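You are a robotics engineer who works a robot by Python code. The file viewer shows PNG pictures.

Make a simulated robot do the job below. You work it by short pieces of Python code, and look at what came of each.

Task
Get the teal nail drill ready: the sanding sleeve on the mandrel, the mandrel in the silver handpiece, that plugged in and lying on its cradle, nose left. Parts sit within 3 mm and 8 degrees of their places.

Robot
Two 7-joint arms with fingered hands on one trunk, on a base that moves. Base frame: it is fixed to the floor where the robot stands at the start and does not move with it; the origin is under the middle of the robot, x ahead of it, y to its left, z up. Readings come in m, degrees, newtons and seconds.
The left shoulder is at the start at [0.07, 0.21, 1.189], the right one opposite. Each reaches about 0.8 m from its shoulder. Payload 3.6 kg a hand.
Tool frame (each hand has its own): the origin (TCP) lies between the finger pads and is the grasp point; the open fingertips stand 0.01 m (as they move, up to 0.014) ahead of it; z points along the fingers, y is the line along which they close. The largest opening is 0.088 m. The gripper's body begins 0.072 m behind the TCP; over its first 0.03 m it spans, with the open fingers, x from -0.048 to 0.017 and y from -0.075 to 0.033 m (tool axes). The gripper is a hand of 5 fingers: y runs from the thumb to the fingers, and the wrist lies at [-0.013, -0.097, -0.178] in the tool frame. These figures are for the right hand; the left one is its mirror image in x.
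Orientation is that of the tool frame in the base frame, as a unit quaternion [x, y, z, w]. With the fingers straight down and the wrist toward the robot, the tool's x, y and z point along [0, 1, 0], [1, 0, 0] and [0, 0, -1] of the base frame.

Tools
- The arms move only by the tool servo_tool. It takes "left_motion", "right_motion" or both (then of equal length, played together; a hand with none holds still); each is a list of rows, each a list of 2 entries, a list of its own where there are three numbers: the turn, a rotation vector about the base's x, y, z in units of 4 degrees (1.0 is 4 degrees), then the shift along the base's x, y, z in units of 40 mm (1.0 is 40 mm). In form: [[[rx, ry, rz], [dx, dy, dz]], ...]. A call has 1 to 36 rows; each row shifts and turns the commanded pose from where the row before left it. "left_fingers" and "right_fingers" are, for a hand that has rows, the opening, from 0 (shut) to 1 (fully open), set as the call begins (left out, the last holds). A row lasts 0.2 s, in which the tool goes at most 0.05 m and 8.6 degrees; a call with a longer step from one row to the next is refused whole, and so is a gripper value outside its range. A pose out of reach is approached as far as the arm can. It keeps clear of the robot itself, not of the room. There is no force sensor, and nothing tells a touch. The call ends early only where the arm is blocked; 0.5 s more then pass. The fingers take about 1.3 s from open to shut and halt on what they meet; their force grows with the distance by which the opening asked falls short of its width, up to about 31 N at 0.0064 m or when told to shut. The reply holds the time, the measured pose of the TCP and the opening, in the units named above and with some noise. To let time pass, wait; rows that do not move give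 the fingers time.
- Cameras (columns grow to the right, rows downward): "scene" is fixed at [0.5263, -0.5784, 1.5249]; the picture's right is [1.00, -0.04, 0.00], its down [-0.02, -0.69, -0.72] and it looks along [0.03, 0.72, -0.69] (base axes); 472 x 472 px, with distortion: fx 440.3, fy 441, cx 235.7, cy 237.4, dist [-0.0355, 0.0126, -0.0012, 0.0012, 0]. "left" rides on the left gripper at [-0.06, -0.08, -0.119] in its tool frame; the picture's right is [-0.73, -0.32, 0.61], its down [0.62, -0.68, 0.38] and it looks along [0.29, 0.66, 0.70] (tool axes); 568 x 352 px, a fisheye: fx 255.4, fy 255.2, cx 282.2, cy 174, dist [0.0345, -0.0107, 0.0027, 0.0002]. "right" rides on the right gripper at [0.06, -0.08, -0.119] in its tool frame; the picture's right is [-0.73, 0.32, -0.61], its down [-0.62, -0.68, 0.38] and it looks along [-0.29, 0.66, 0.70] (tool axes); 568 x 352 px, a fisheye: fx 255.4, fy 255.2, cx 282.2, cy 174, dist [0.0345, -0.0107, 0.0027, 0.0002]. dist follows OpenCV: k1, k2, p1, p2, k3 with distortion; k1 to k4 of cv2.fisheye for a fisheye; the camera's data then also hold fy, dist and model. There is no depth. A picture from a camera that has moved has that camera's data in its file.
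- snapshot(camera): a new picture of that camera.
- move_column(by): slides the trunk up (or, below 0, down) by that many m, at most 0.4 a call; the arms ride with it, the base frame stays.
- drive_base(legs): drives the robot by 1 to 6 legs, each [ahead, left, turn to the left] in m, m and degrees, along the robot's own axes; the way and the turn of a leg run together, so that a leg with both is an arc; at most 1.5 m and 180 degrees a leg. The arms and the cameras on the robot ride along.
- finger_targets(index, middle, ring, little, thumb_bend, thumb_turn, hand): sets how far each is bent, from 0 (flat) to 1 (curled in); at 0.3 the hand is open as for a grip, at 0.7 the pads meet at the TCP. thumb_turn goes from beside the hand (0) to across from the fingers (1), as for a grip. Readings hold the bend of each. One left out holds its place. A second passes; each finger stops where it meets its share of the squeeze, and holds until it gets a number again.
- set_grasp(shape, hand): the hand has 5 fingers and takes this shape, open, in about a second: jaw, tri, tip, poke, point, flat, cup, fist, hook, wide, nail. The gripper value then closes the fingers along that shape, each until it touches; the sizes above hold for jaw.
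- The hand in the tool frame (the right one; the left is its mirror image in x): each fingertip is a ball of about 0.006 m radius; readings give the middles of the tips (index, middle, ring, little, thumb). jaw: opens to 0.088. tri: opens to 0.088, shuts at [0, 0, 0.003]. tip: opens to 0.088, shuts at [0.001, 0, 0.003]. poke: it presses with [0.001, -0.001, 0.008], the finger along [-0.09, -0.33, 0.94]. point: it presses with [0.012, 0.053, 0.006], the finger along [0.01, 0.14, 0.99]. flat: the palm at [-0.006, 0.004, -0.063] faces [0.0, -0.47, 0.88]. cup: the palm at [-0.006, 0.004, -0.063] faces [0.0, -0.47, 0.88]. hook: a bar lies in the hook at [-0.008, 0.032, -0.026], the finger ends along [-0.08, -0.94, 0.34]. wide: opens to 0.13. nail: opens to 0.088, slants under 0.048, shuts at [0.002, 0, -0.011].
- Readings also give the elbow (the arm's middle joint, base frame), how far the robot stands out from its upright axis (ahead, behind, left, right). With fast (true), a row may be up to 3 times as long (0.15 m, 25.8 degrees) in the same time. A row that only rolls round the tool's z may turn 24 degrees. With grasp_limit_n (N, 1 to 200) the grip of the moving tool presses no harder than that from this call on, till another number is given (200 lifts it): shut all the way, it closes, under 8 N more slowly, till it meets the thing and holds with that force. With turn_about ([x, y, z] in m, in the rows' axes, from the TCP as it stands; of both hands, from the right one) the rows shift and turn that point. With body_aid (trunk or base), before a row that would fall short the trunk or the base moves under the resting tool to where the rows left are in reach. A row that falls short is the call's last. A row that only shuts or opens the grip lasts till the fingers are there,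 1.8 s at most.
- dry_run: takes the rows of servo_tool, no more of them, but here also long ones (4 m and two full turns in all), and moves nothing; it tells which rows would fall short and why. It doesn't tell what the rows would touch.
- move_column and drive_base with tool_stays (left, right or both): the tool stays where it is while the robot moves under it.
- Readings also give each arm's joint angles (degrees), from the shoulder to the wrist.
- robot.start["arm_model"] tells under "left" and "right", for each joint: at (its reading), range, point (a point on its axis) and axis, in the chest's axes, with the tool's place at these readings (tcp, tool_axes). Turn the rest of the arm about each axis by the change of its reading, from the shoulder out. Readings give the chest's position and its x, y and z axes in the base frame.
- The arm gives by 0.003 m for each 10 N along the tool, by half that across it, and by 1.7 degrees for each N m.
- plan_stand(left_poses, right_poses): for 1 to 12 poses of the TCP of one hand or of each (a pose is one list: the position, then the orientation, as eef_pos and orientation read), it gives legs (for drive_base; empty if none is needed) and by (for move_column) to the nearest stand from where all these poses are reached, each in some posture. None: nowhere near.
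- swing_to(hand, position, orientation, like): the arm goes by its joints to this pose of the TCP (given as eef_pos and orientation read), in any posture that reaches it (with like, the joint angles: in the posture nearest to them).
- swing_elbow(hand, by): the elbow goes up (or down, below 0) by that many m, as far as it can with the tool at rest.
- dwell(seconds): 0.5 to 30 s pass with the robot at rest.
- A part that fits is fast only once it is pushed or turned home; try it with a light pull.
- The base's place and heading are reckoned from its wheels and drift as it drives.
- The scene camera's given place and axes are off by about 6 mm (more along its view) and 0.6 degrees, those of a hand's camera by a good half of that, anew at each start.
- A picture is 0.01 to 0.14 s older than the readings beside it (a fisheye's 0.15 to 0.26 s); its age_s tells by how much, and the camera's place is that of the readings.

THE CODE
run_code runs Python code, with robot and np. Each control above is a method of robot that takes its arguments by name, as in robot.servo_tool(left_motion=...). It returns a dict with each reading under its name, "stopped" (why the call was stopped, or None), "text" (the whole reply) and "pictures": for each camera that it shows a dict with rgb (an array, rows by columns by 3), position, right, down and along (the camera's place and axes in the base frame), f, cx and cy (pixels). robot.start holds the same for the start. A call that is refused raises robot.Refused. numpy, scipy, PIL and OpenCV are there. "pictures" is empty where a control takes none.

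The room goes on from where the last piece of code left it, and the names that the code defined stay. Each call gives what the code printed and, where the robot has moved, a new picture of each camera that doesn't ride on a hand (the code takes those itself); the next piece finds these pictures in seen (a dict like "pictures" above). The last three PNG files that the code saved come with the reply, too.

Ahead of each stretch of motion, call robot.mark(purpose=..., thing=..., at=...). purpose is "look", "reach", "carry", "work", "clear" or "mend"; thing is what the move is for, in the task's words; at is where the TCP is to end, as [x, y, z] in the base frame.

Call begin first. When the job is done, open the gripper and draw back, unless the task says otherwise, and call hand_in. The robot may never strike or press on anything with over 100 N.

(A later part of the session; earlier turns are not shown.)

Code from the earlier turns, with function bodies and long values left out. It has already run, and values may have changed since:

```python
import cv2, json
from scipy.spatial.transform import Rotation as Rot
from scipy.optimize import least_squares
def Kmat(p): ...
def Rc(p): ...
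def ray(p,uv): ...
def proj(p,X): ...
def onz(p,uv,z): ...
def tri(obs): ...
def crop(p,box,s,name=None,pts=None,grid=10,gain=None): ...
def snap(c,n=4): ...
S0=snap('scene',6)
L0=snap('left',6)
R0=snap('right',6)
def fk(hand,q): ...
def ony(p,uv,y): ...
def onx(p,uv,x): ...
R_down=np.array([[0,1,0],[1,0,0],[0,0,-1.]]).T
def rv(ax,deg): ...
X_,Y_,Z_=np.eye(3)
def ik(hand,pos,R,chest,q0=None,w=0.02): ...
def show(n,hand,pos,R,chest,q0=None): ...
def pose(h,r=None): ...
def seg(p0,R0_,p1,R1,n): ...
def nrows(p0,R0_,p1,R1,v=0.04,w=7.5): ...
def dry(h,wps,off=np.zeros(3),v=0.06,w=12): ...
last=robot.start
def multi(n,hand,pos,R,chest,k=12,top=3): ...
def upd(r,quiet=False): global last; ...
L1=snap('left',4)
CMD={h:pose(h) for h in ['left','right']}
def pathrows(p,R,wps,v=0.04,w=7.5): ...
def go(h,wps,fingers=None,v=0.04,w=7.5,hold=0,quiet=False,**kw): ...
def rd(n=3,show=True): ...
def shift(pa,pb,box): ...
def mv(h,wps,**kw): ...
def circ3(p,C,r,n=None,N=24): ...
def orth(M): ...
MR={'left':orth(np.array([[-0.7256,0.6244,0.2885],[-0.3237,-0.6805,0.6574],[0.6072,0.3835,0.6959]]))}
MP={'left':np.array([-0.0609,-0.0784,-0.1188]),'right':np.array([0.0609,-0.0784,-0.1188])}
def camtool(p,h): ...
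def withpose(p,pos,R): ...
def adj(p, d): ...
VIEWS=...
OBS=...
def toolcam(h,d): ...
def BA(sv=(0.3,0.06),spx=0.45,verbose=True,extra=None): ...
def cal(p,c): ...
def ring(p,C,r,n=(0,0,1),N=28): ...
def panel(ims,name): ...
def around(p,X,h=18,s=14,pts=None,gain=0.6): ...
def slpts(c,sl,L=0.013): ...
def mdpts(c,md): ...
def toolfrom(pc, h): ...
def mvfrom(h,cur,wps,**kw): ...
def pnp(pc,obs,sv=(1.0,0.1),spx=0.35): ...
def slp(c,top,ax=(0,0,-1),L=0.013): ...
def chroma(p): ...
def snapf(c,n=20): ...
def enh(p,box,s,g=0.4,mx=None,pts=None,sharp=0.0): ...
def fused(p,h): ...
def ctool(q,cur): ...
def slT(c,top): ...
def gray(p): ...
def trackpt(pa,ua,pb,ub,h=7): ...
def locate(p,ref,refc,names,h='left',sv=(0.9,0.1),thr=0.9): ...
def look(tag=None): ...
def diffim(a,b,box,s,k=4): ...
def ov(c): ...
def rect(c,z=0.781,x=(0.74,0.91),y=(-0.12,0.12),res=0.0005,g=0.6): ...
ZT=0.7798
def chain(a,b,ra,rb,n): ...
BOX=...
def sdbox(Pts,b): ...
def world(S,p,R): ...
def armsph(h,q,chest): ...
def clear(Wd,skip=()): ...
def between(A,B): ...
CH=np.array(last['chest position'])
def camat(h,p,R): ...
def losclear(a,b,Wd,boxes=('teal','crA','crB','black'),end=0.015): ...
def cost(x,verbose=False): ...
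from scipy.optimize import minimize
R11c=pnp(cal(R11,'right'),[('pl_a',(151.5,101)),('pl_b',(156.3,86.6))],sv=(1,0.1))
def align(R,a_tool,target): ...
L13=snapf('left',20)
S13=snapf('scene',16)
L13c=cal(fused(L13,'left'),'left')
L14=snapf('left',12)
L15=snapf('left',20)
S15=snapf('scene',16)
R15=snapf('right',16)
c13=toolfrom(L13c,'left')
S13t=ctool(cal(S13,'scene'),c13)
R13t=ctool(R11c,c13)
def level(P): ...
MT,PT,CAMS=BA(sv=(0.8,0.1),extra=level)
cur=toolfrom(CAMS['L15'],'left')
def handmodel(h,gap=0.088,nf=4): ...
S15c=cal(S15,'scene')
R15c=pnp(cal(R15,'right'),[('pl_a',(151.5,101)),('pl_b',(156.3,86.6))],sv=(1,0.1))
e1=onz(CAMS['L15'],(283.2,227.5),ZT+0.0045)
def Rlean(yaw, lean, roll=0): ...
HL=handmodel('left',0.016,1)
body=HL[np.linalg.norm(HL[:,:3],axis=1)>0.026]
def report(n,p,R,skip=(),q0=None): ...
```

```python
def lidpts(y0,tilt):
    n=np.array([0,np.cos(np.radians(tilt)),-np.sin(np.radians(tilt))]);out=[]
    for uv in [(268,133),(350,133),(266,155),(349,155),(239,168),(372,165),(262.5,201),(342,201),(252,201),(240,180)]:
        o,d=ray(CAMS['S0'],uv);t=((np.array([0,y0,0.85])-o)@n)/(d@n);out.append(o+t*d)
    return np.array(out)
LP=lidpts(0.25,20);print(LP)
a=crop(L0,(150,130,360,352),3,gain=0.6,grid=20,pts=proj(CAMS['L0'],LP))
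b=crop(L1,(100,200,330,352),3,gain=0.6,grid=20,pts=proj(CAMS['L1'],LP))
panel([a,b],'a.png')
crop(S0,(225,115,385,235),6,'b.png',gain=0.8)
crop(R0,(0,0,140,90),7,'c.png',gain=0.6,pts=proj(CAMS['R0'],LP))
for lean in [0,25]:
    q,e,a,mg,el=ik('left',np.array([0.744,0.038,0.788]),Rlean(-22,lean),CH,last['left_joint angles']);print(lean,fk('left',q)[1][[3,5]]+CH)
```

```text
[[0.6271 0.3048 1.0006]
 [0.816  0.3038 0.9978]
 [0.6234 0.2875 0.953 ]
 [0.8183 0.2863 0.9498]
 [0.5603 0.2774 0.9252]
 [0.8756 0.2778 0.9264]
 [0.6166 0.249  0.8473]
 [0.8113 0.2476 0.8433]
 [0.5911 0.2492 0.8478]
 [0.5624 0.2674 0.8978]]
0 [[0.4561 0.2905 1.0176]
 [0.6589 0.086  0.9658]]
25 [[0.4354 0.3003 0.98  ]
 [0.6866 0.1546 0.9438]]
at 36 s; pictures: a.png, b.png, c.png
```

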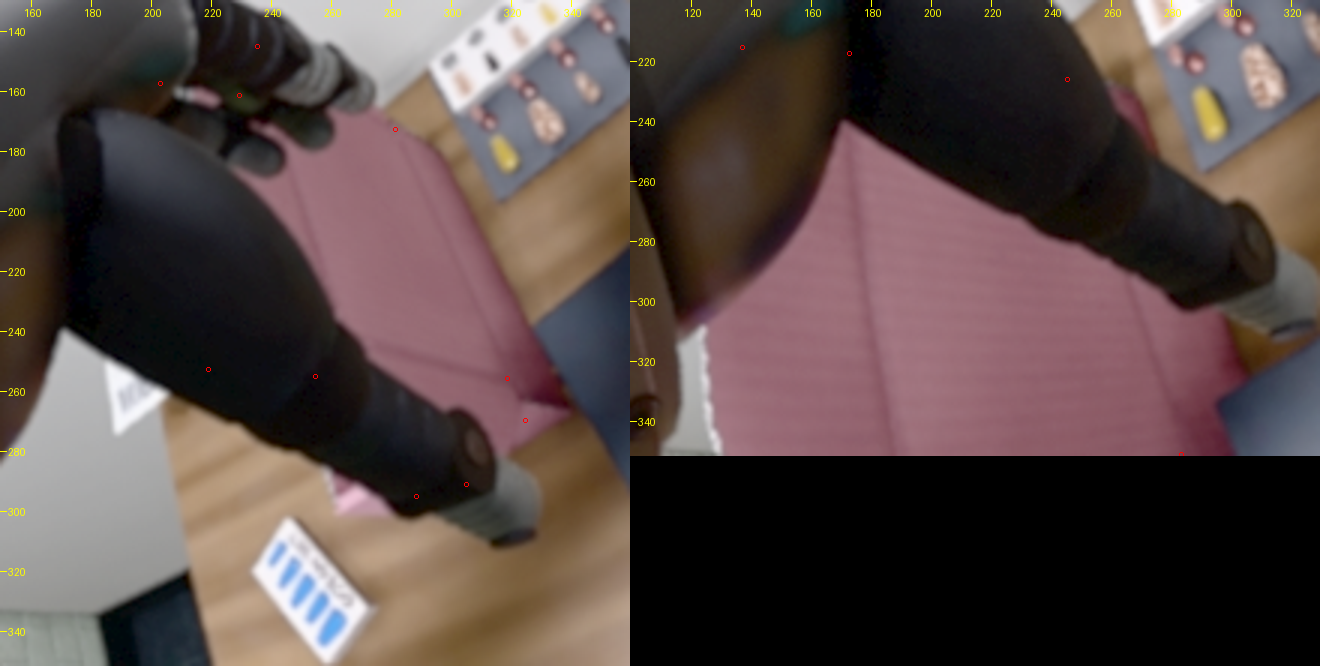

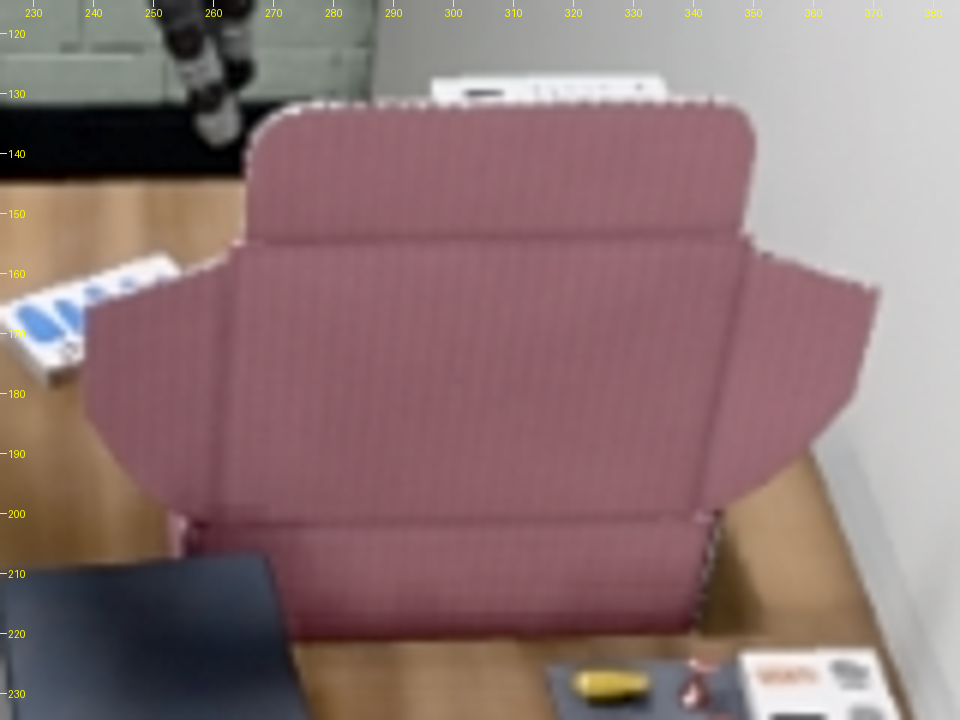

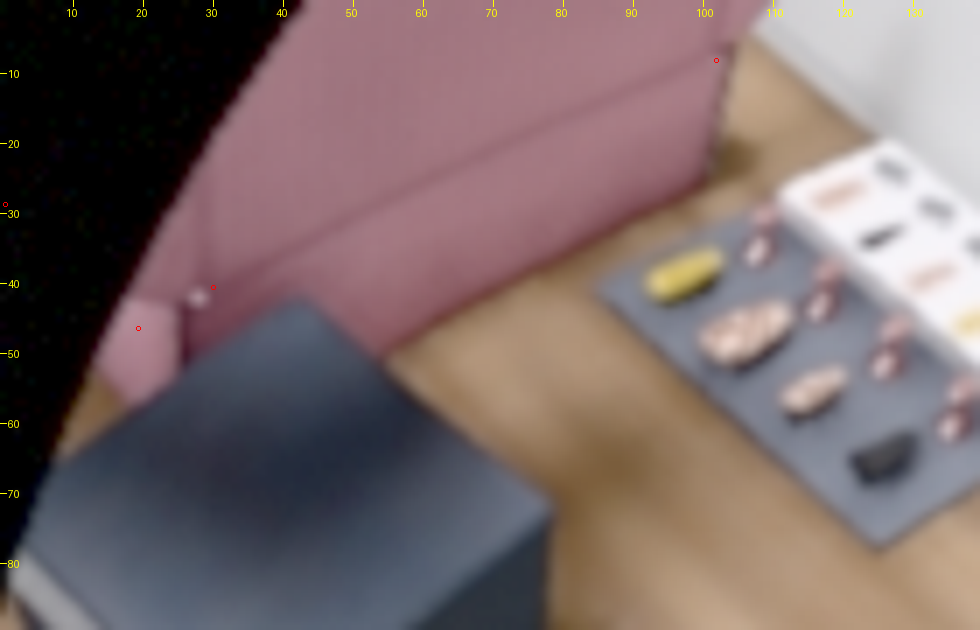

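```python
BOX['pink']=((0.60,0.245,ZT),(0.89,0.42,0.90));BOX['lid']=((0.615,0.262,0.9),(0.89,0.33,1.03));BOX['wing']=((0.555,0.258,0.87),(0.62,0.31,0.95))
ZT=0.780
a_w=np.array([-0.36,-0.933,0]);a_w/=np.linalg.norm(a_w)      # from the sleeve's middle to its open end that faces the unit
yaw_p=-21;e1=np.array([0.7415,0.0339,ZT+0.0045])
LP_=18;Rp=Rlean(yaw_p,LP_);tipc=np.array([0.0003,0,0.0026])
pin=e1-a_w*0.0075;pin[2]=ZT+0.0062;pp=pin-Rp@tipc;print(pp)
report('pick',pp,Rp)
a_t=Rp.T@a_w;print('axis in tool',a_t)
for yaw in [-60,-75,-90]:
    for lean in [-62,-70]:
        Rs=Rlean(yaw,lean);ps=np.array([0.655,-0.085,0.842+0.0085])-Rs@tipc
        report(f'stand {yaw} {lean} tilt {np.degrees(np.arccos(-(Rs@a_t)[2])):.0f}',ps,Rs)
for yaw in [-25,-50,-75]: report(f'regrip {yaw}',np.array([0.655,-0.085,0.853]),Rlean(yaw,0))
Rs=Rlean(-75,-68);ps=np.array([0.655,-0.085,0.8505])-Rs@tipc
def slerp(Ra,Rb,t): return Rot.from_rotvec(Rot.from_matrix(Rb@Ra.T).as_rotvec()*t).as_matrix()@Ra
wps=[(pp,Rp),(pp+[0,0,0.02],Rp),([0.70,0.02,0.865],slerp(Rp,Rs,0.35)),([0.655,-0.04,0.885],slerp(Rp,Rs,0.75)),(ps+[0,0,0.015],Rs),(ps,Rs)]
def checkpath(h,p,R,wps,model,skip=(),n=4,q0=None):
    q=q0 if q0 is not None else last[h+'_joint angles']
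    for p1,R1 in wps:
        p1=np.array(p1,float);worst={};mgs=[]
        for t in np.linspace(0,1,n+1)[1:]:
            pt,Rt=p+(p1-p)*t,slerp(R,R1,t);q,e,a,mg,el=ik(h,pt,Rt,CH,q);mgs.append(mg if e<0.002 else -1)
            c=clear(np.vstack([world(model,pt,Rt),armsph(h,q,CH)]),skip)
            for k in c: worst[k]=min(worst.get(k,9),c[k])
        k=sorted(worst,key=worst.get)[:3];print(p1.round(3),np.round(q).astype(int),f'm{min(mgs):.0f}',{x:round(worst[x]*1000) for x in k});p,R=p1,R1
checkpath('left',*cur,wps,HL)
dry('left',wps);
```

```text
[0.7444 0.0414 0.7888]
pick [ 64  34 -76  76  73 -44  24] e0 m37 {'wing': -4, 'card': 3, 'table': 15}
axis in tool [-0.9511 -0.0017  0.309 ]
stand -60 -62 tilt 10 [  91    8 -121  109   11  -81   46] e0 m0 {'teal': 4, 'crB': 13, 'crA': 41}
stand -60 -70 tilt 2 [ 34  11 -66 107 -29 -74 -13] e0 m7 {'teal': 2, 'crB': 13, 'table': 29}
stand -75 -62 tilt 10 [ 61  25 -89 113  -4 -65   7] e0 m16 {'teal': 4, 'crB': 21, 'crA': 36}
stand -75 -70 tilt 2 [ 55  25 -88 113 -16 -65   4] e0 m16 {'teal': 2, 'leo': 20, 'crB': 21}
stand -90 -62 tilt 10 [ 55  32 -81 114   4 -45 -10] e0 m30 {'teal': 4, 'crB': 29, 'crA': 31}
stand -90 -70 tilt 2 [ 50  32 -80 114  -9 -43  -9] e0 m30 {'teal': 2, 'leo': 19, 'crB': 29}
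regrip -25 [  92   21 -105  100   54  -57   69] e0 m24 {'crB': 0, 'crA': 8, 'teal': 16}
regrip -50 [ 83  26 -94  96  67 -50  27] e0 m31 {'crB': -2, 'crA': 12, 'teal': 16}
regrip -75 [ 80  24 -89  86  92 -51 -17] e0 m30 {'crB': 8, 'crA': 15, 'teal': 16}
[0.744 0.041 0.789] [ 64  34 -76  76  73 -44  24] m33 {'wing': -4, 'table': 0, 'card': 3}
[0.744 0.041 0.809] [ 67  35 -77  78  74 -45  25] m36 {'wing': -2, 'table': 5, 'card': 7}
[0.7   0.02  0.865] [ 77  41 -88 105  43 -51  37] m30 {'wing': 18, 'lid': 31, 'table': 33}
[ 0.655 -0.04   0.885] [ 76  32 -95 120  11 -67  29] m14 {'crA': 17, 'teal': 29, 'crB': 42}
[ 0.653 -0.086  0.866] [ 25  13 -52 115 -14 -58 -36] m12 {'crB': 14, 'crA': 15, 'teal': 16}
[ 0.653 -0.086  0.851] [ 22  12 -51 113 -15 -55 -37] m24 {'teal': 1, 'crB': 14, 'crA': 19}
14 every row is in reach
left fingertips at the last pose, as now bent (base frame): [[0.658, -0.1, 0.85], [0.618, -0.09, 0.872], [0.615, -0.088, 0.888], [0.614, -0.087, 0.899], [0.649, -0.069, 0.85]]
at 36 s; pictures: scene
```

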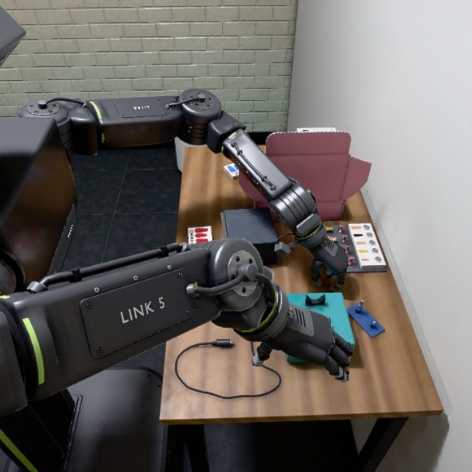

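```python
LP_=16;Rp=Rlean(yaw_p,LP_);pp=pin-Rp@tipc
q=np.array(last['left_joint angles'])
print('now',{k:round(v*1000) for k,v in clear(armsph('left',q,CH)).items() if v<0.06})
for t in np.linspace(0,1,5)[1:]: q,e,a,mg,el=ik('left',cur[0]+(pp-cur[0])*t,slerp(cur[1],Rp,t),CH,q,w=0)
print(q.round(),el,{k:round(v*1000) for k,v in clear(armsph('left',q,CH)).items() if v<0.06})
robot.mark(purpose='mend',thing='sanding sleeve',at=pp.round(4).tolist())
r=mvfrom('left',cur,[(pp+[0,0,0.003],Rp)],v=0.005,w=4,hold=3)
print(last['left_elbow'],last['left_fingertips'])
L16=snapf('left',20);L16['tool']=pose('left');S16=snapf('scene',12);R16=snapf('right',12)
NM2=['pl_c','pl_d','A_far_py','A_far_my','A_far_base_py','A_near_base_py','A_near_base_my','A_fl_far_py','A_fl_far_my','A_fl_near_py']
L16c=locate(L16,L15,CAMS['L15'],NM2,thr=0.85);cur=toolfrom(L16c,'left');print(cur[0],pp,Rot.from_matrix(cur[1]@Rp.T).as_rotvec(degrees=True))
panel([enh(L16,(255,185,320,255),9,g=0.6,mx=110,sharp=0.5),enh(L16,(255,185,320,255),9,g=0.6,mx=110,sharp=0.5,pts=slp(L16c,e1,-a_w))],'a.png')
panel([enh(S16,(310,266,340,296),19,g=0.6,mx=130,sharp=0.3),enh(R16,(58,55,88,85),19,g=0.6,mx=130,sharp=0.7)],'b.png')
```

```text
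now {'lid': 47, 'wing': 42}
[ 74.  35. -91.  77.  77. -37.  29.] [0.4504 0.3059 1.0266] {'pink': 50, 'lid': 20, 'wing': 9}
left rows 8 stopped None pos [0.7443 0.0398 0.7921] err mm [-0.1 -1.5  0.3] deg [-0.42 -0.25 -0.02] gap 0.02 q [76.4, 35.8, -94.5, 78.6, 77.8, -35.3, 31.0]
{"left joints allow a turn about the tool's z of": [60.0, -100.0]}
[0.4505, 0.3088, 1.0359] [[0.0003, 0.0163, 0.0027], [0.0068, -0.0028, -0.0395], [0.0204, -0.0069, -0.0477], [0.0311, -0.0062, -0.0522], [0.0003, -0.0162, 0.0021]]
['pl_c', 'pl_d', 'A_far_py', 'A_far_my', 'A_far_base_py', 'A_near_base_py', 'A_near_base_my', 'A_fl_far_py', 'A_fl_far_my', 'A_fl_near_py']
pnp d [-9.12  2.28 -4.34  0.91  1.04  0.51] res [[5.2, 0.8], [4.1, 2.6], [5.9, 3.4], [2.9, -27.9], [0.8, 2.4], [-1.5, 3.3], [-3.0, 7.7], [-8.3, -0.4], [-3.2, 2.3], [-1.3, 4.8]]
[0.7454 0.0464 0.7976] [0.7444 0.0413 0.7888] [-1.0759 -0.1952 -1.2491]
at 37 s; pictures: scene, a.png, b.png
```

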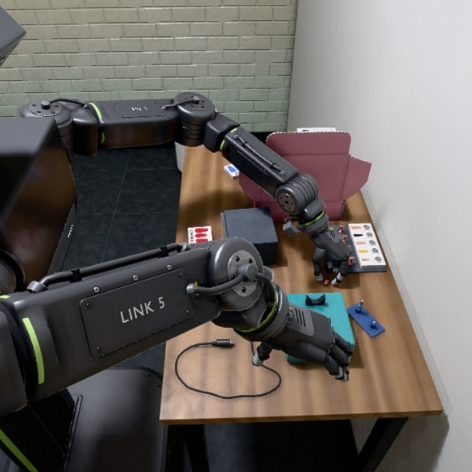

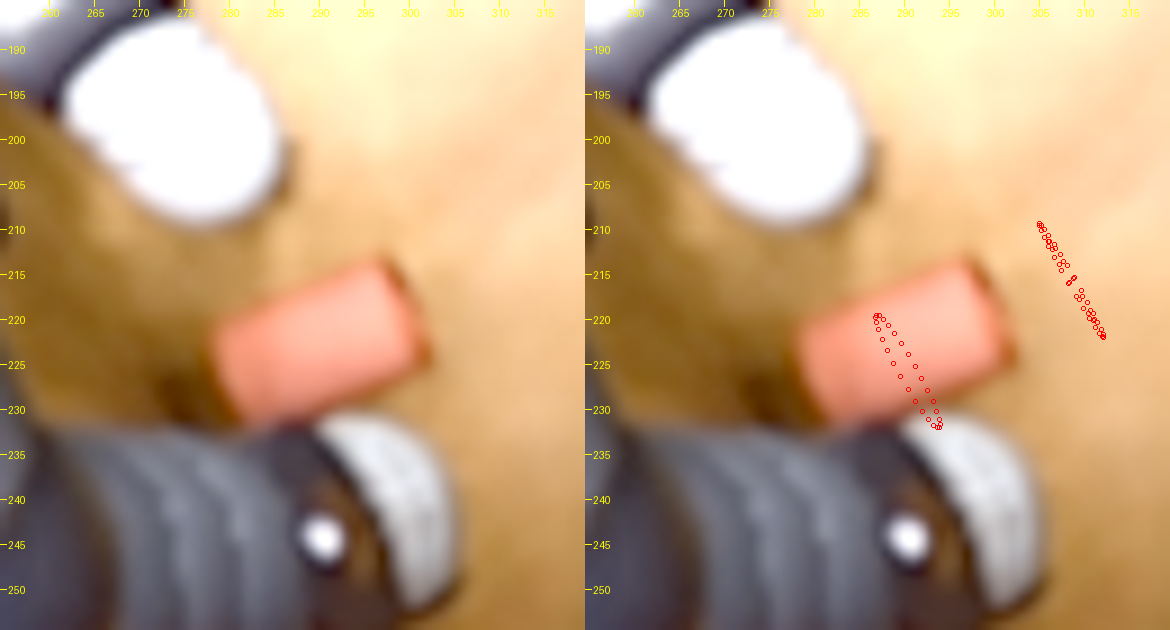

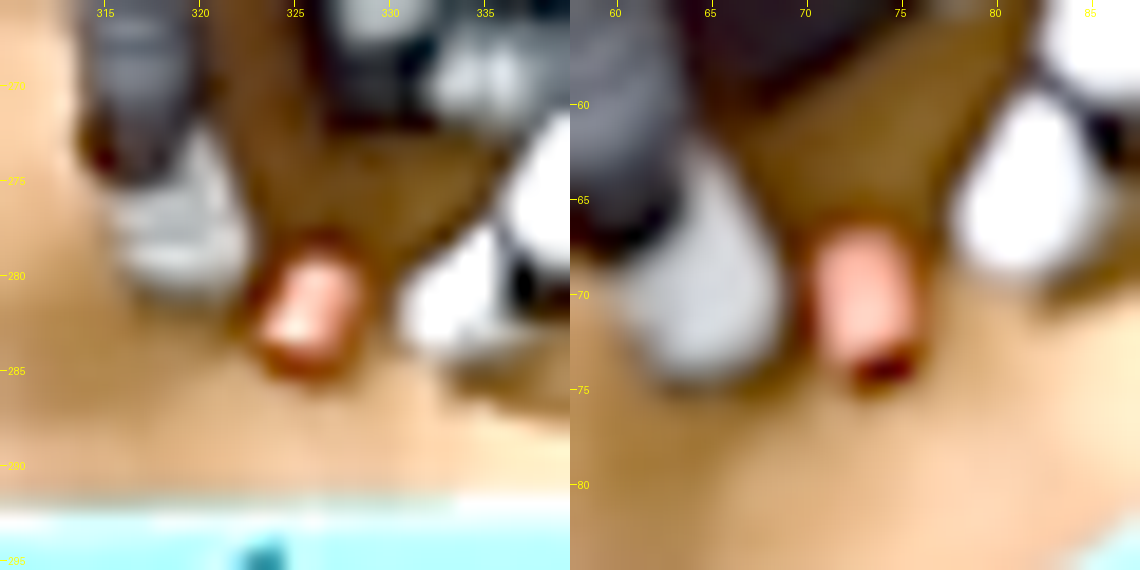

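```python
def track3(refc,ref,pc,p,X,h=6,rng_=5):
    ub=proj(pc,X);g=np.arange(-h,h+1);U=np.stack(np.meshgrid(g,g),-1).reshape(-1,2)+ub
    n=(X-pc['position'])/np.linalg.norm(X-pc['position'])+(X-refc['position'])/np.linalg.norm(X-refc['position'])
    nn=cv2.fisheye.undistortPoints(U.reshape(-1,1,2).astype(float),Kmat(pc),np.array(pc['dist'],float)).reshape(-1,2)
    D=np.c_[nn,np.ones(len(nn))]@Rc(pc).T;t=((X-pc['position'])@n)/(D@n)
    ua=proj(refc,pc['position']+D*t[:,None]).astype(np.float32)
    if ua.min()<0 or ua[:,0].max()>567 or ua[:,1].max()>351: return ub,0
    A=cv2.remap(gray(ref),ua[:,0].reshape(2*h+1,-1),ua[:,1].reshape(2*h+1,-1),cv2.INTER_LINEAR)
    B=np.ascontiguousarray(gray(p))
    def nrm(x):
        x=np.sqrt(np.maximum(x,0)+4);x=x-x.mean((0,1));return (x/np.sqrt((x**2).sum()+1e-9)).ravel()
    a=nrm(A);pt=lambda u: cv2.getRectSubPix(B,(2*h+1,2*h+1),(float(u[0]),float(u[1])))
    best=max(((nrm(pt(ub+[i,j]))@a,i,j) for i in range(-rng_,rng_+1) for j in range(-rng_,rng_+1)));u0=ub+best[1:]
    s=minimize(lambda u:-(nrm(pt(u))@a),u0,method='Nelder-Mead',options=dict(xatol=0.02,fatol=1e-6,initial_simplex=[u0,u0+[.5,0],u0+[0,.5]]))
    return s.x,-s.fun
def pnp(pc,obs,sv=(1.0,0.1),spx=0.35,quiet=False):
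    Xs=np.array([PT[n] if isinstance(n,str) else n for n,_ in obs]);uv=np.array([u for _,u in obs])
    f=lambda d: np.r_[((np.atleast_2d(proj(adj(pc,d),Xs))-uv)/spx).ravel(),d/np.r_[[sv[0]]*3,[sv[1]]*3]]
    s=least_squares(f,np.zeros(6),loss='soft_l1');s=least_squares(f,s.x,loss='cauchy',f_scale=2);q=adj(pc,s.x)
    if not quiet: print('pnp d',s.x.round(2),'res',np.round(np.linalg.norm(np.atleast_2d(proj(q,Xs))-uv,axis=1),1).tolist())
    return q
def locate(p,refs,names=None,h='left',sv=(0.9,0.1),thr=0.9):
    pc=cal(fused(p,h),h);obs=[]
    for n in (names or [k for k in PT if k[:2] in('A_','B_','pl')]):
        ub=proj(pc,PT[n])
        if not(8<ub[0]<556 and 8<ub[1]<343): continue
        cand=[track3(CAMS[v],VIEWS[v][0],pc,p,PT[n]) for v in refs if v in OBS.get(n,{})]
        if cand:
            u,c=max(cand,key=lambda x:x[1])
            if c>thr: obs.append((n,u))
    print([n for n,_ in obs])
    return pnp(pc,obs,sv=sv,spx=0.3) if len(obs)>=2 else pc
L16c=locate(L16,['L14','L15']);cur=toolfrom(L16c,'left');print(cur[0],pp,Rot.from_matrix(cur[1]@Rp.T).as_rotvec(degrees=True))
ea=onz(L16c,(299.7,219.0),ZT+0.0042);eb=onz(L16c,(280.3,228),ZT+0.0042)
print(ea,eb,np.linalg.norm(ea-eb),'dir yaw',np.degrees(np.arctan2(*(eb-ea)[:2][::-1]))-90)
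print('in tool',cur[1].T@(ea-cur[0])*1000,cur[1].T@(eb-cur[0])*1000)
```

```text
['pl_c', 'pl_d', 'A_far_my', 'A_near_base_py', 'A_far_py', 'A_near_base_my', 'A_far_base_py', 'A_fl_far_py', 'A_fl_far_my', 'A_fl_near_py']
pnp d [-0.47 -0.19  0.27  0.    0.02 -0.02] res [0.1, 0.7, 0.6, 0.4, 0.3, 0.9, 0.2, 0.6, 0.3, 0.5]
[0.7444 0.0413 0.7921] [0.7444 0.0413 0.7888] [-0.3995 -0.2015  0.0461]
[0.7406 0.0345 0.7842] [0.7461 0.0465 0.7842] 0.013174775462921421 dir yaw -24.813766538685215
in tool [-5.1568 -1.2555  9.6999] [ 7.4611 -0.3684  6.0153]
at 37 s; pictures: none, as the robot has not moved
```

```python
a_w=(ea-eb)/np.linalg.norm(ea-eb);Rp=Rlean(-24.5,16)
pin=ea-a_w*0.0073;pin[2]=ZT+0.0057;pp=pin-Rp@tipc
r=mvfrom('left',cur,[(pp,Rp)],v=0.003,w=3,hold=1)
t0=last['time']
r=go('left',[(pp,Rp)],fingers=0.0,grasp_limit_n=5)
print(last['time']-t0,last['left_fingertips'])
L17=snapf('left',12);L17['tool']=pose('left');S17=snapf('scene',8);R17=snapf('right',8)
L17c=locate(L17,['L14','L15']);cur=toolfrom(L17c,'left');print(cur[0],pp)
enh(L17,(255,185,320,255),12,g=0.6,mx=170,sharp=0.5).save('a.png')
panel([enh(S17,(310,266,340,296),19,g=0.6,mx=170,sharp=0.3),enh(R17,(58,55,88,85),19,g=0.6,mx=170,sharp=0.7)],'b.png')
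```

```text
left rows 3 stopped None pos [0.744  0.0412 0.7908] err mm [ 0.2 -0.3  2.5] deg [0.04 0.01 0.02] gap 0.0204 q [75.8, 35.3, -93.6, 76.8, 82.6, -35.8, 23.0]
{"left joints allow a turn about the tool's z of": [60.0, -110.0]}
left rows 1 stopped None pos [0.7438 0.0412 0.7905] err mm [-0.  -0.3  2.2] deg [-0.07 -0.03  0.09] gap 0.0052 q [75.8, 35.3, -93.6, 76.8, 82.6, -35.8, 23.1]
{"left joints allow a turn about the tool's z of": [60.0, -110.0]}
1.8999999999999986 [[-0.0012, 0.0058, 0.0031], [0.0068, -0.0029, -0.0455], [0.0211, -0.0063, -0.051], [0.0308, -0.0072, -0.0565], [-0.0015, -0.0086, 0.0021]]
['pl_c', 'pl_d', 'A_near_base_py', 'A_far_py', 'A_near_base_my', 'A_far_base_py', 'A_fl_far_py', 'A_fl_far_my', 'A_fl_near_py']
pnp d [ 0.19 -0.48 -0.11  0.02  0.02 -0.01] res [0.2, 0.9, 0.5, 0.5, 1.5, 0.2, 0.6, 0.3, 0.4]
[0.7433 0.0408 0.7898] [0.7438 0.0415 0.7883]
at 40 s; pictures: scene, a.png, b.png
```

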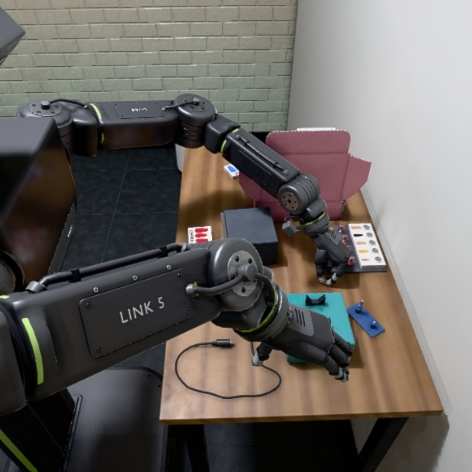

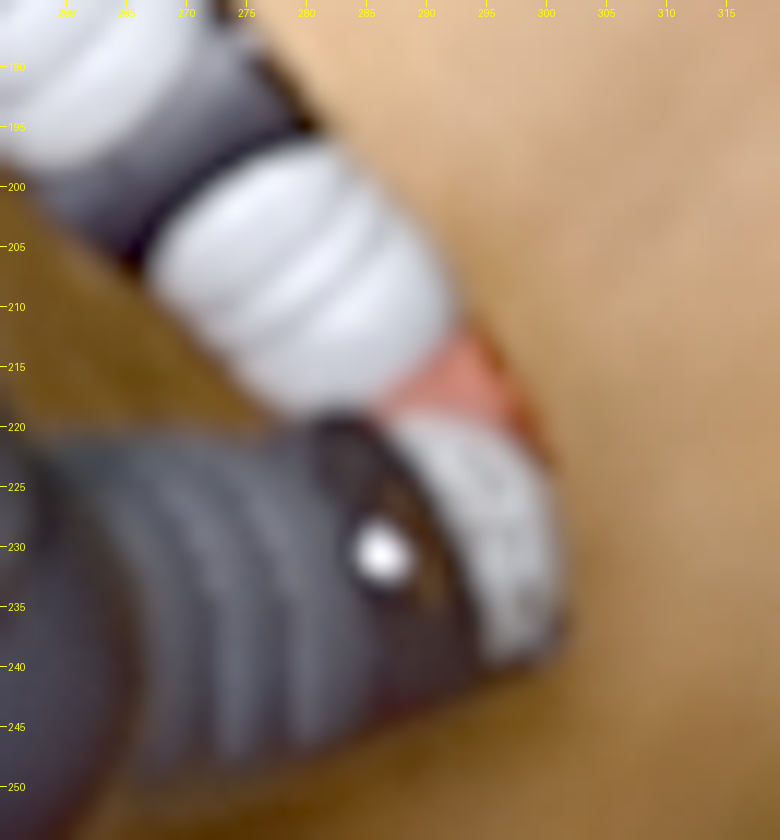

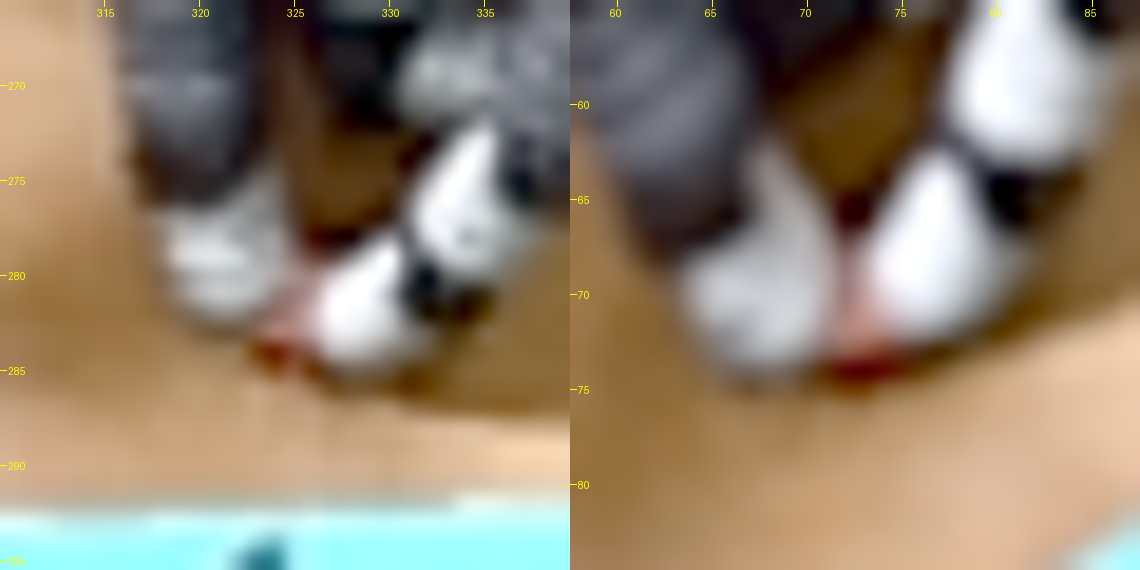

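```python
r=mvfrom('left',cur,[(cur[0]+[0,0,0.014],Rp)],v=0.007,hold=1)
print(last['left_fingertips'])
L18=snapf('left',12);L18['tool']=pose('left');S18=snapf('scene',8);R18=snapf('right',8)
L18c=locate(L18,['L14','L15']);cur=toolfrom(L18c,'left');print(cur[0])
panel([enh(L18,(265,195,315,250),11,g=0.6,mx=170,sharp=0.5),enh(L17,(265,195,315,250),11,g=0.6,mx=170,sharp=0.5)],'a.png')
panel([enh(S18,(310,262,340,292),19,g=0.6,mx=170,sharp=0.3),enh(R18,(58,50,88,80),19,g=0.6,mx=170,sharp=0.7)],'b.png')
```

```text
left rows 4 stopped None pos [0.7432 0.0427 0.8028] err mm [-0.1  1.9 -1. ] deg [-0.07 -0.03  0.09] gap 0.0 q [76.9, 36.0, -93.2, 78.2, 82.6, -37.2, 23.9]
{"left joints allow a turn about the tool's z of": [60.0, -110.0]}
[[-0.0023, 0.0025, 0.0031], [0.0077, -0.0038, -0.0417], [0.0215, -0.0065, -0.0482], [0.0299, -0.0057, -0.0528], [0.0004, -0.0029, 0.0022]]
['pl_c', 'pl_d', 'A_far_my', 'A_near_base_py', 'A_far_py', 'A_near_base_my', 'A_far_base_py', 'A_fl_far_py', 'A_fl_far_my', 'A_fl_near_py']
pnp d [ 0.53 -0.65  0.48  0.03  0.06 -0.02] res [0.1, 0.8, 0.7, 0.4, 0.3, 0.6, 0.1, 0.4, 0.4, 0.5]
[0.7434 0.0417 0.8022]
at 42 s; pictures: scene, a.png, b.png
```

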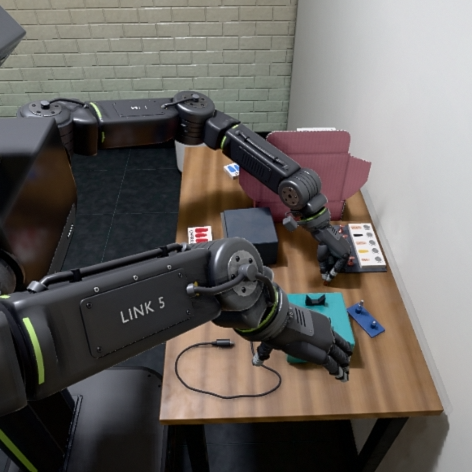

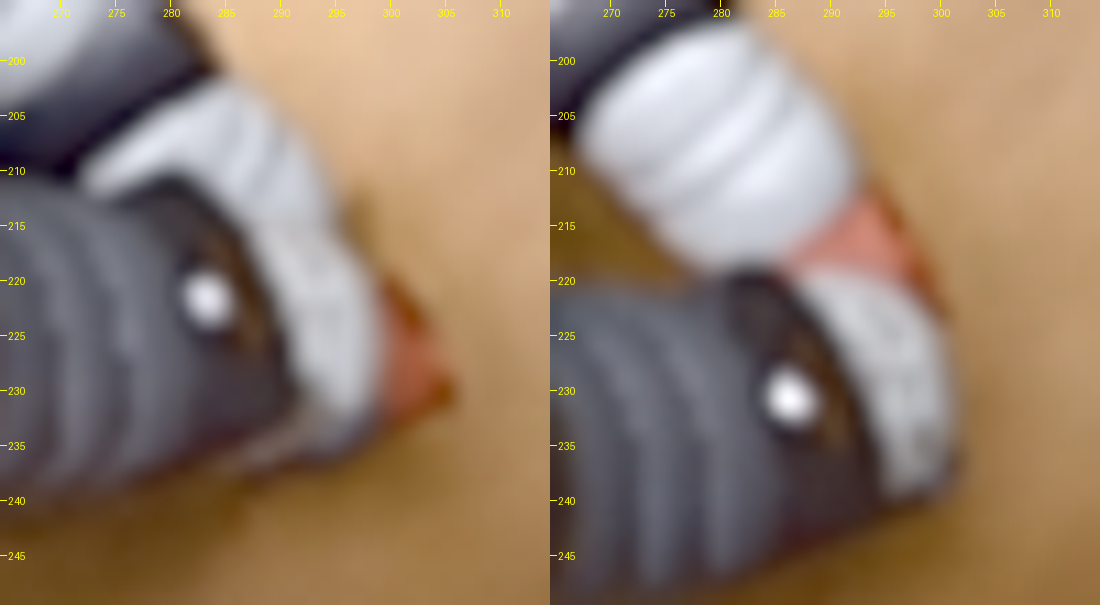

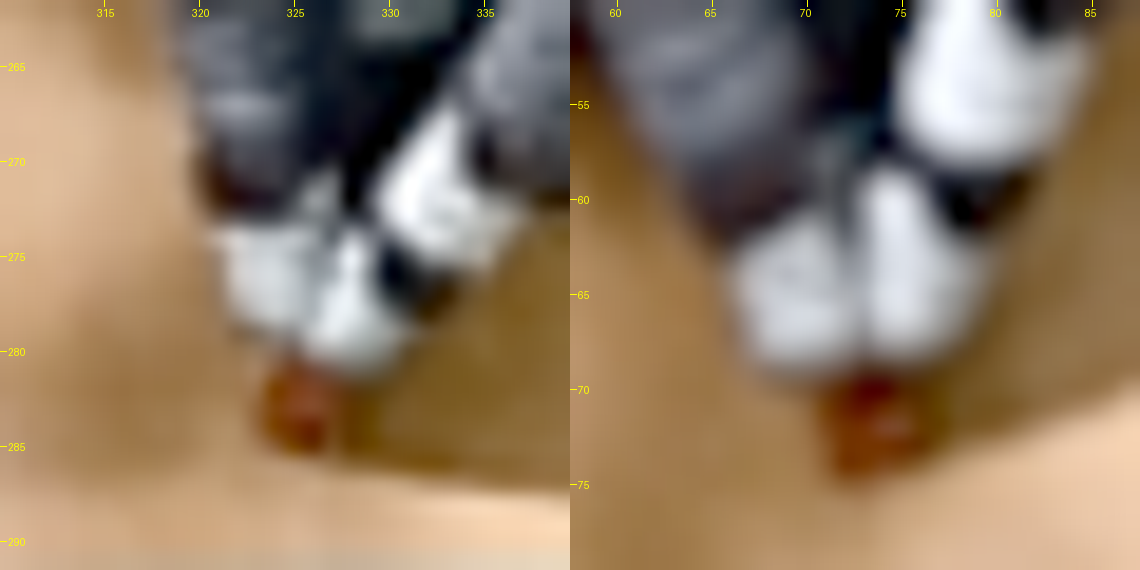

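```python
Rv=Rlean(-25,0)
r=mvfrom('left',cur,[([0.7435,0.041,0.815],Rv)],v=0.01,w=6)
r=upd(robot.set_grasp(shape='nail',hand='left'),True);print(last['time'],last['left_fingertips'],last['left_finger_gap'])
L19=snapf('left',12);L19['tool']=pose('left')
r=go('left',[CMD['left']],fingers=0.22);print(last['time'],last['left_fingertips'],last['left_bend'])
L20=snapf('left',12);L20['tool']=pose('left');S20=snapf('scene',8)
panel([enh(L19,(240,160,340,270),6,g=0.6,mx=170,sharp=0.5),enh(L20,(240,160,340,270),6,g=0.6,mx=170,sharp=0.5)],'a.png')
enh(S20,(300,245,355,295),14,g=0.6,mx=170,sharp=0.3).save('b.png')
```

```text
left rows 3 stopped None pos [0.7434 0.0415 0.8162] err mm [-0.1  0.5  1.2] deg [ 0.1   0.06 -0.32] gap 0.0 q [84.1, 33.3, -100.4, 84.6, 63.2, -44.6, 38.9]
{"left joints allow a turn about the tool's z of": [80.0, -100.0]}
43.7 [[-0.0003, 0.0469, 0.0024], [0.0073, -0.0031, -0.0407], [0.0205, -0.0053, -0.0476], [0.0313, -0.0067, -0.055], [-0.0001, -0.0473, 0.0025]] 0.0763
left rows 1 stopped None pos [0.7434 0.0414 0.8164] err mm [-0.1  0.4  1.4] deg [ 0.19  0.12 -0.32] gap 0.0199 q [84.1, 33.2, -100.4, 84.6, 63.3, -44.7, 38.8]
{"left joints allow a turn about the tool's z of": [80.0, -100.0]}
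46.1 [[-0.0021, 0.015, -0.011], [0.0073, -0.0031, -0.0407], [0.021, -0.006, -0.0472], [0.0303, -0.0068, -0.0515], [-0.0017, -0.0161, -0.0121]] [0.72, 0.93, 0.95, 0.96, 0.5, 1.0]
at 46 s; pictures: scene, a.png, b.png
```

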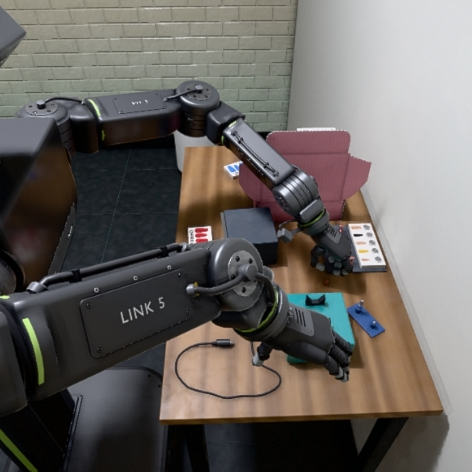

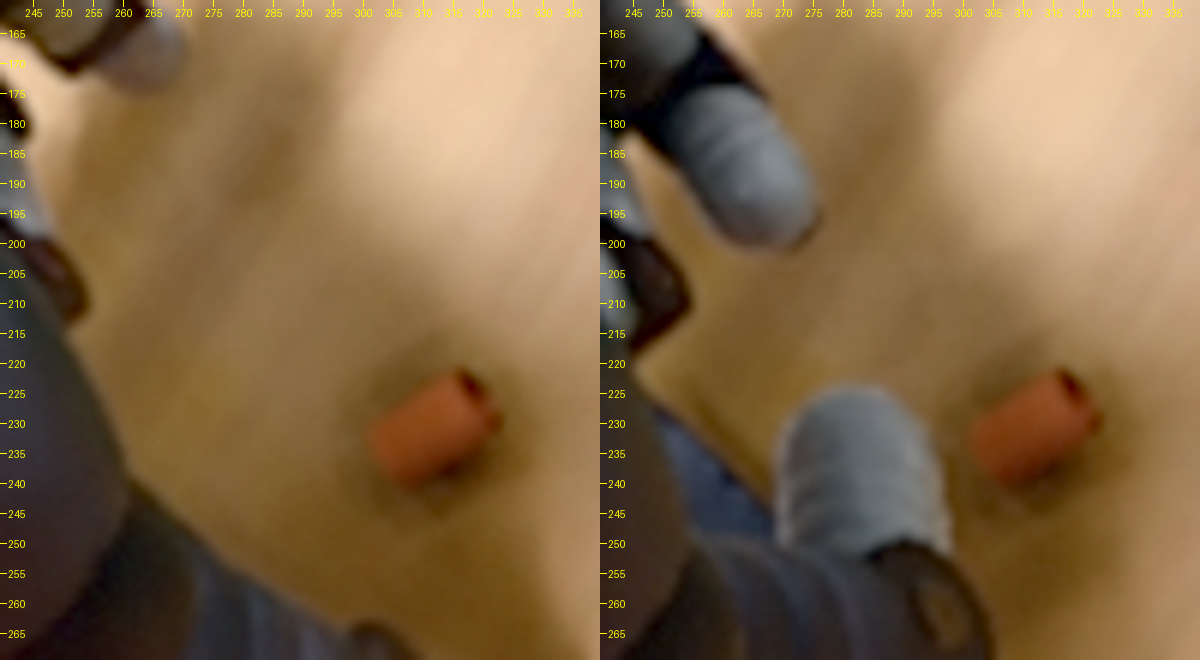

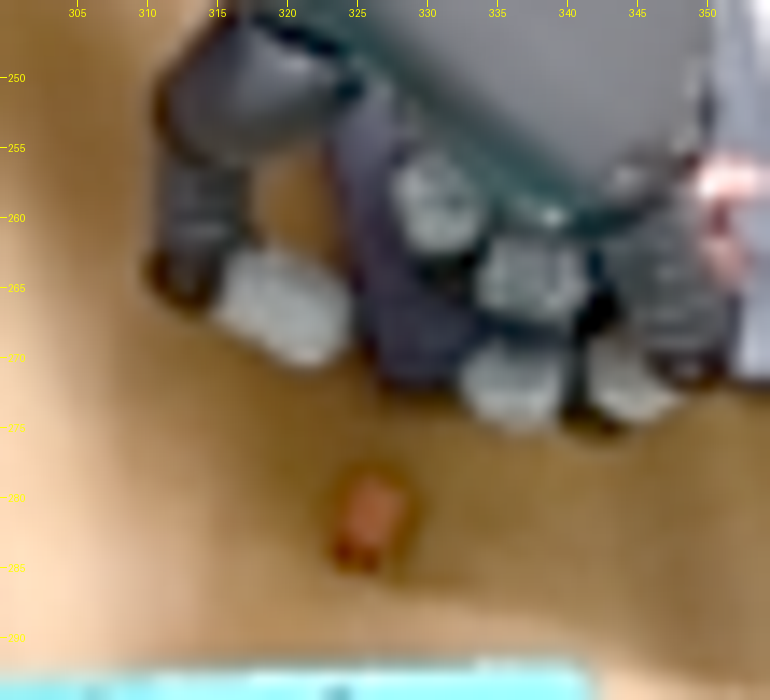

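```python
L20c=locate(L20,['L14','L15']);cur=toolfrom(L20c,'left');print(cur[0])
ea=onz(L20c,(319,225.8),ZT+0.0042);eb=onz(L20c,(304.4,235.5),ZT+0.0042)
yw=np.degrees(np.arctan2(*(eb-ea)[:2][::-1]))-90;print(ea,eb,np.linalg.norm(ea-eb),yw)
nailc=np.array([-0.0019,-0.0005,-0.0115]);Rv=Rlean(float(np.clip(yw,-32,-18)),0)
a_w=(ea-eb)/np.linalg.norm(ea-eb);pin=(ea+eb)/2-a_w*0.0006;pin[2]=ZT+0.011;pp=pin-Rv@nailc
robot.mark(purpose='mend',thing='sanding sleeve',at=(pp-[0,0,0.005]).round(4).tolist())
r=mvfrom('left',cur,[(pp+[0,0,0.012],Rv),(pp,Rv)],v=0.008,w=4,hold=2)
L21=snapf('left',12);L21['tool']=pose('left');S21=snapf('scene',8);R21=snapf('right',8)
L21c=locate(L21,['L14','L15']);cur=toolfrom(L21c,'left');print(cur[0],pp,last['left_fingertips'])
enh(L21,(240,170,320,260),9,g=0.6,mx=120,sharp=0.5,pts=slp(L21c,ea,-a_w)).save('a.png')
panel([enh(S21,(308,266,342,296),17,g=0.6,mx=170,sharp=0.3),enh(R21,(56,55,90,85),17,g=0.6,mx=170,sharp=0.7)],'b.png')
```

```text
['pl_c', 'pl_d', 'A_far_my', 'A_near_my', 'A_near_base_py', 'A_far_py', 'A_near_py', 'A_near_base_my', 'A_far_base_py', 'A_fl_far_py', 'A_fl_far_my', 'A_fl_near_py']
pnp d [ 0.1  -0.27  0.64  0.03  0.04 -0.01] res [0.1, 0.4, 0.3, 0.3, 0.1, 0.2, 0.7, 0.9, 0.2, 0.3, 0.2, 0.1]
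[0.7441 0.0411 0.8156]
[0.7404 0.036  0.7842] [0.7463 0.0472 0.7842] 0.012658253282457803 -27.899538079925406
left rows 8 stopped None pos [0.7439 0.0429 0.7786] err mm [-1.1 -0.7 -0.9] deg [0.26 0.02 0.06] gap 0.0198 q [80.1, 32.4, -100.9, 81.2, 62.4, -40.1, 35.1]
{"left joints allow a turn about the tool's z of": [70.0, -110.0]}
['pl_c', 'pl_d']
pnp d [-1.7  -0.67 -0.37  0.01 -0.03 -0.03] res [0.3, 0.4]
[0.7446 0.0432 0.7803] [0.745  0.0436 0.7795] [[-0.0017, 0.0157, -0.0113], [0.0071, -0.0035, -0.0397], [0.021, -0.006, -0.0472], [0.0303, -0.0068, -0.0515], [-0.0017, -0.0161, -0.0121]]
at 48 s; pictures: scene, a.png, b.png
```

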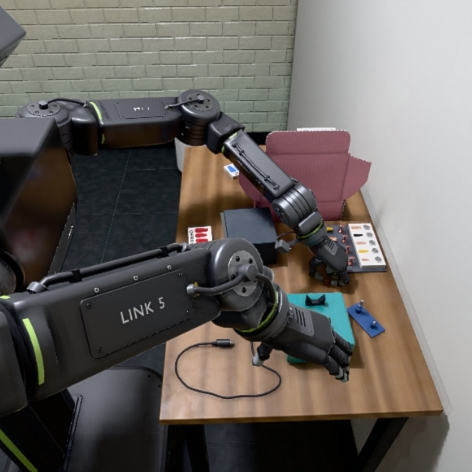

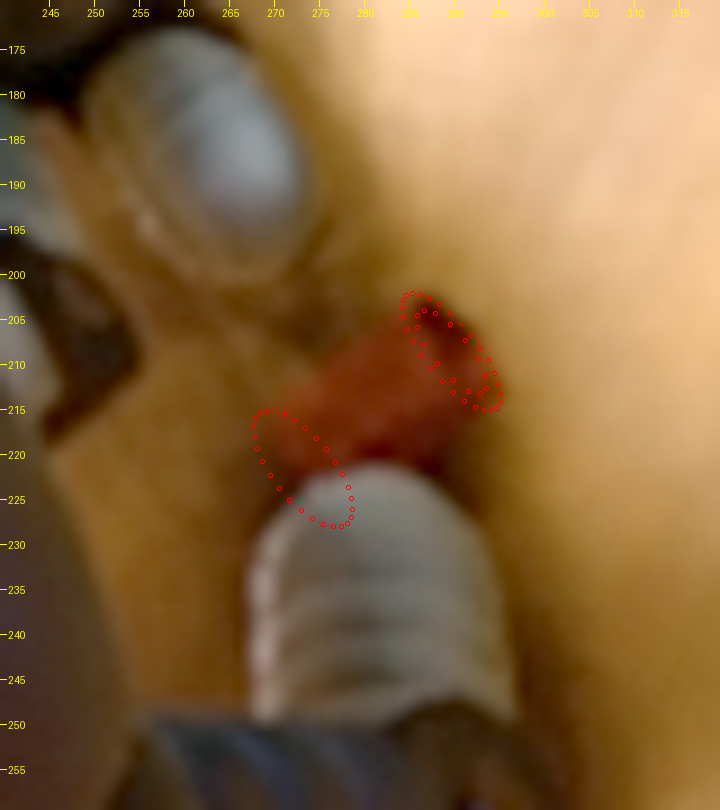

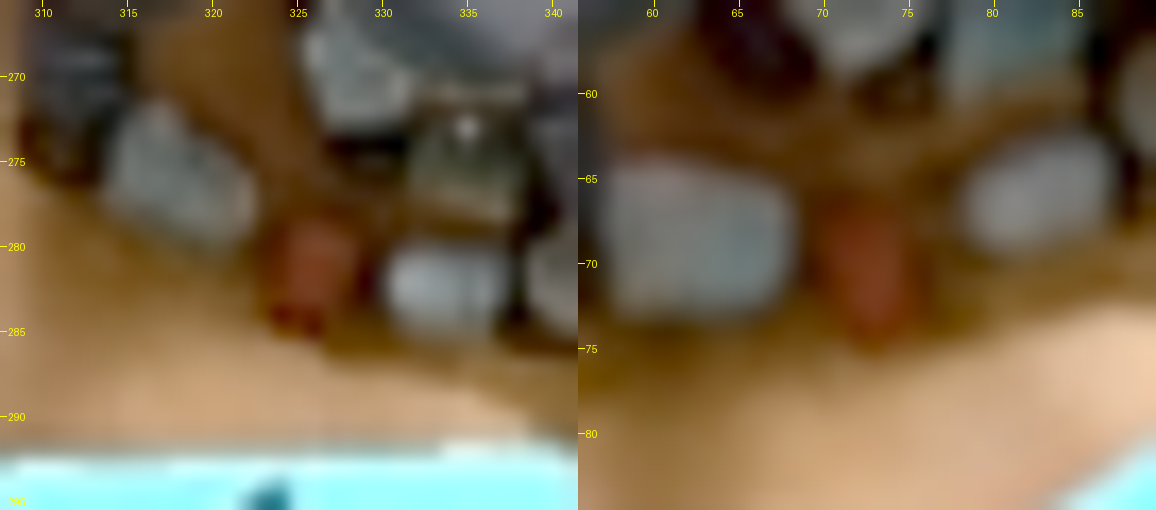

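```python
pd_=np.array([pp[0],pp[1],0.7735])
r=mvfrom('left',cur,[(pd_,Rv)],v=0.004)
print(last['left_fingertips'])
r=go('left',[(pd_,Rv)],fingers=0.0,grasp_limit_n=5);print(last['time'],last['left_fingertips'])
L22=snapf('left',8);L22['tool']=pose('left')
r=go('left',[(pd_+[0,0,0.016],Rv)],v=0.008,hold=1);print(last['time'],last['left_fingertips'])
L23=snapf('left',12);L23['tool']=pose('left');S23=snapf('scene',8);R23=snapf('right',8)
panel([enh(L22,(250,180,305,240),10,g=0.6,mx=120,sharp=0.5),enh(L23,(250,180,305,240),10,g=0.6,mx=120,sharp=0.5)],'a.png')
panel([enh(S23,(308,262,342,292),17,g=0.6,mx=170,sharp=0.3),enh(R23,(56,50,90,80),17,g=0.6,mx=170,sharp=0.7)],'b.png')
```

```text
left rows 2 stopped None pos [0.7458 0.0436 0.7745] err mm [0.8 0.  1. ] deg [-0.2  -0.12  0.06] gap 0.0196 q [79.3, 32.2, -100.7, 80.1, 62.7, -39.0, 34.4]
{"left joints allow a turn about the tool's z of": [10.0, -110.0]}
[[-0.0028, 0.0154, -0.0107], [0.0071, -0.0035, -0.0397], [0.021, -0.006, -0.0472], [0.0303, -0.0068, -0.0515], [-0.0017, -0.0161, -0.0121]]
left rows 1 stopped None pos [0.7456 0.0426 0.7749] err mm [ 0.6 -1.   1.4] deg [-0.2  -0.12  0.06] gap 0.0076 q [79.3, 32.1, -100.7, 80.0, 62.7, -39.0, 34.4]
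{"left joints allow a turn about the tool's z of": [10.0, -110.0]}
49.5 [[-0.003, 0.0075, -0.0106], [0.0071, -0.0035, -0.0397], [0.021, -0.006, -0.0472], [0.0303, -0.0068, -0.0515], [-0.0015, -0.0112, -0.0113]]
left rows 4 stopped None pos [0.7451 0.0434 0.7875] err mm [ 0.1 -0.2 -2. ] deg [-0.26 -0.02  0.06] gap 0.0027 q [81.3, 32.8, -101.4, 81.7, 63.8, -39.9, 34.9]
{"left joints allow a turn about the tool's z of": [70.0, -110.0]}
50.5 [[-0.0028, 0.0062, -0.0108], [0.0075, -0.0031, -0.047], [0.0214, -0.0064, -0.0526], [0.0312, -0.007, -0.057], [-0.0013, -0.0104, -0.0113]]
at 51 s; pictures: scene, a.png, b.png
```

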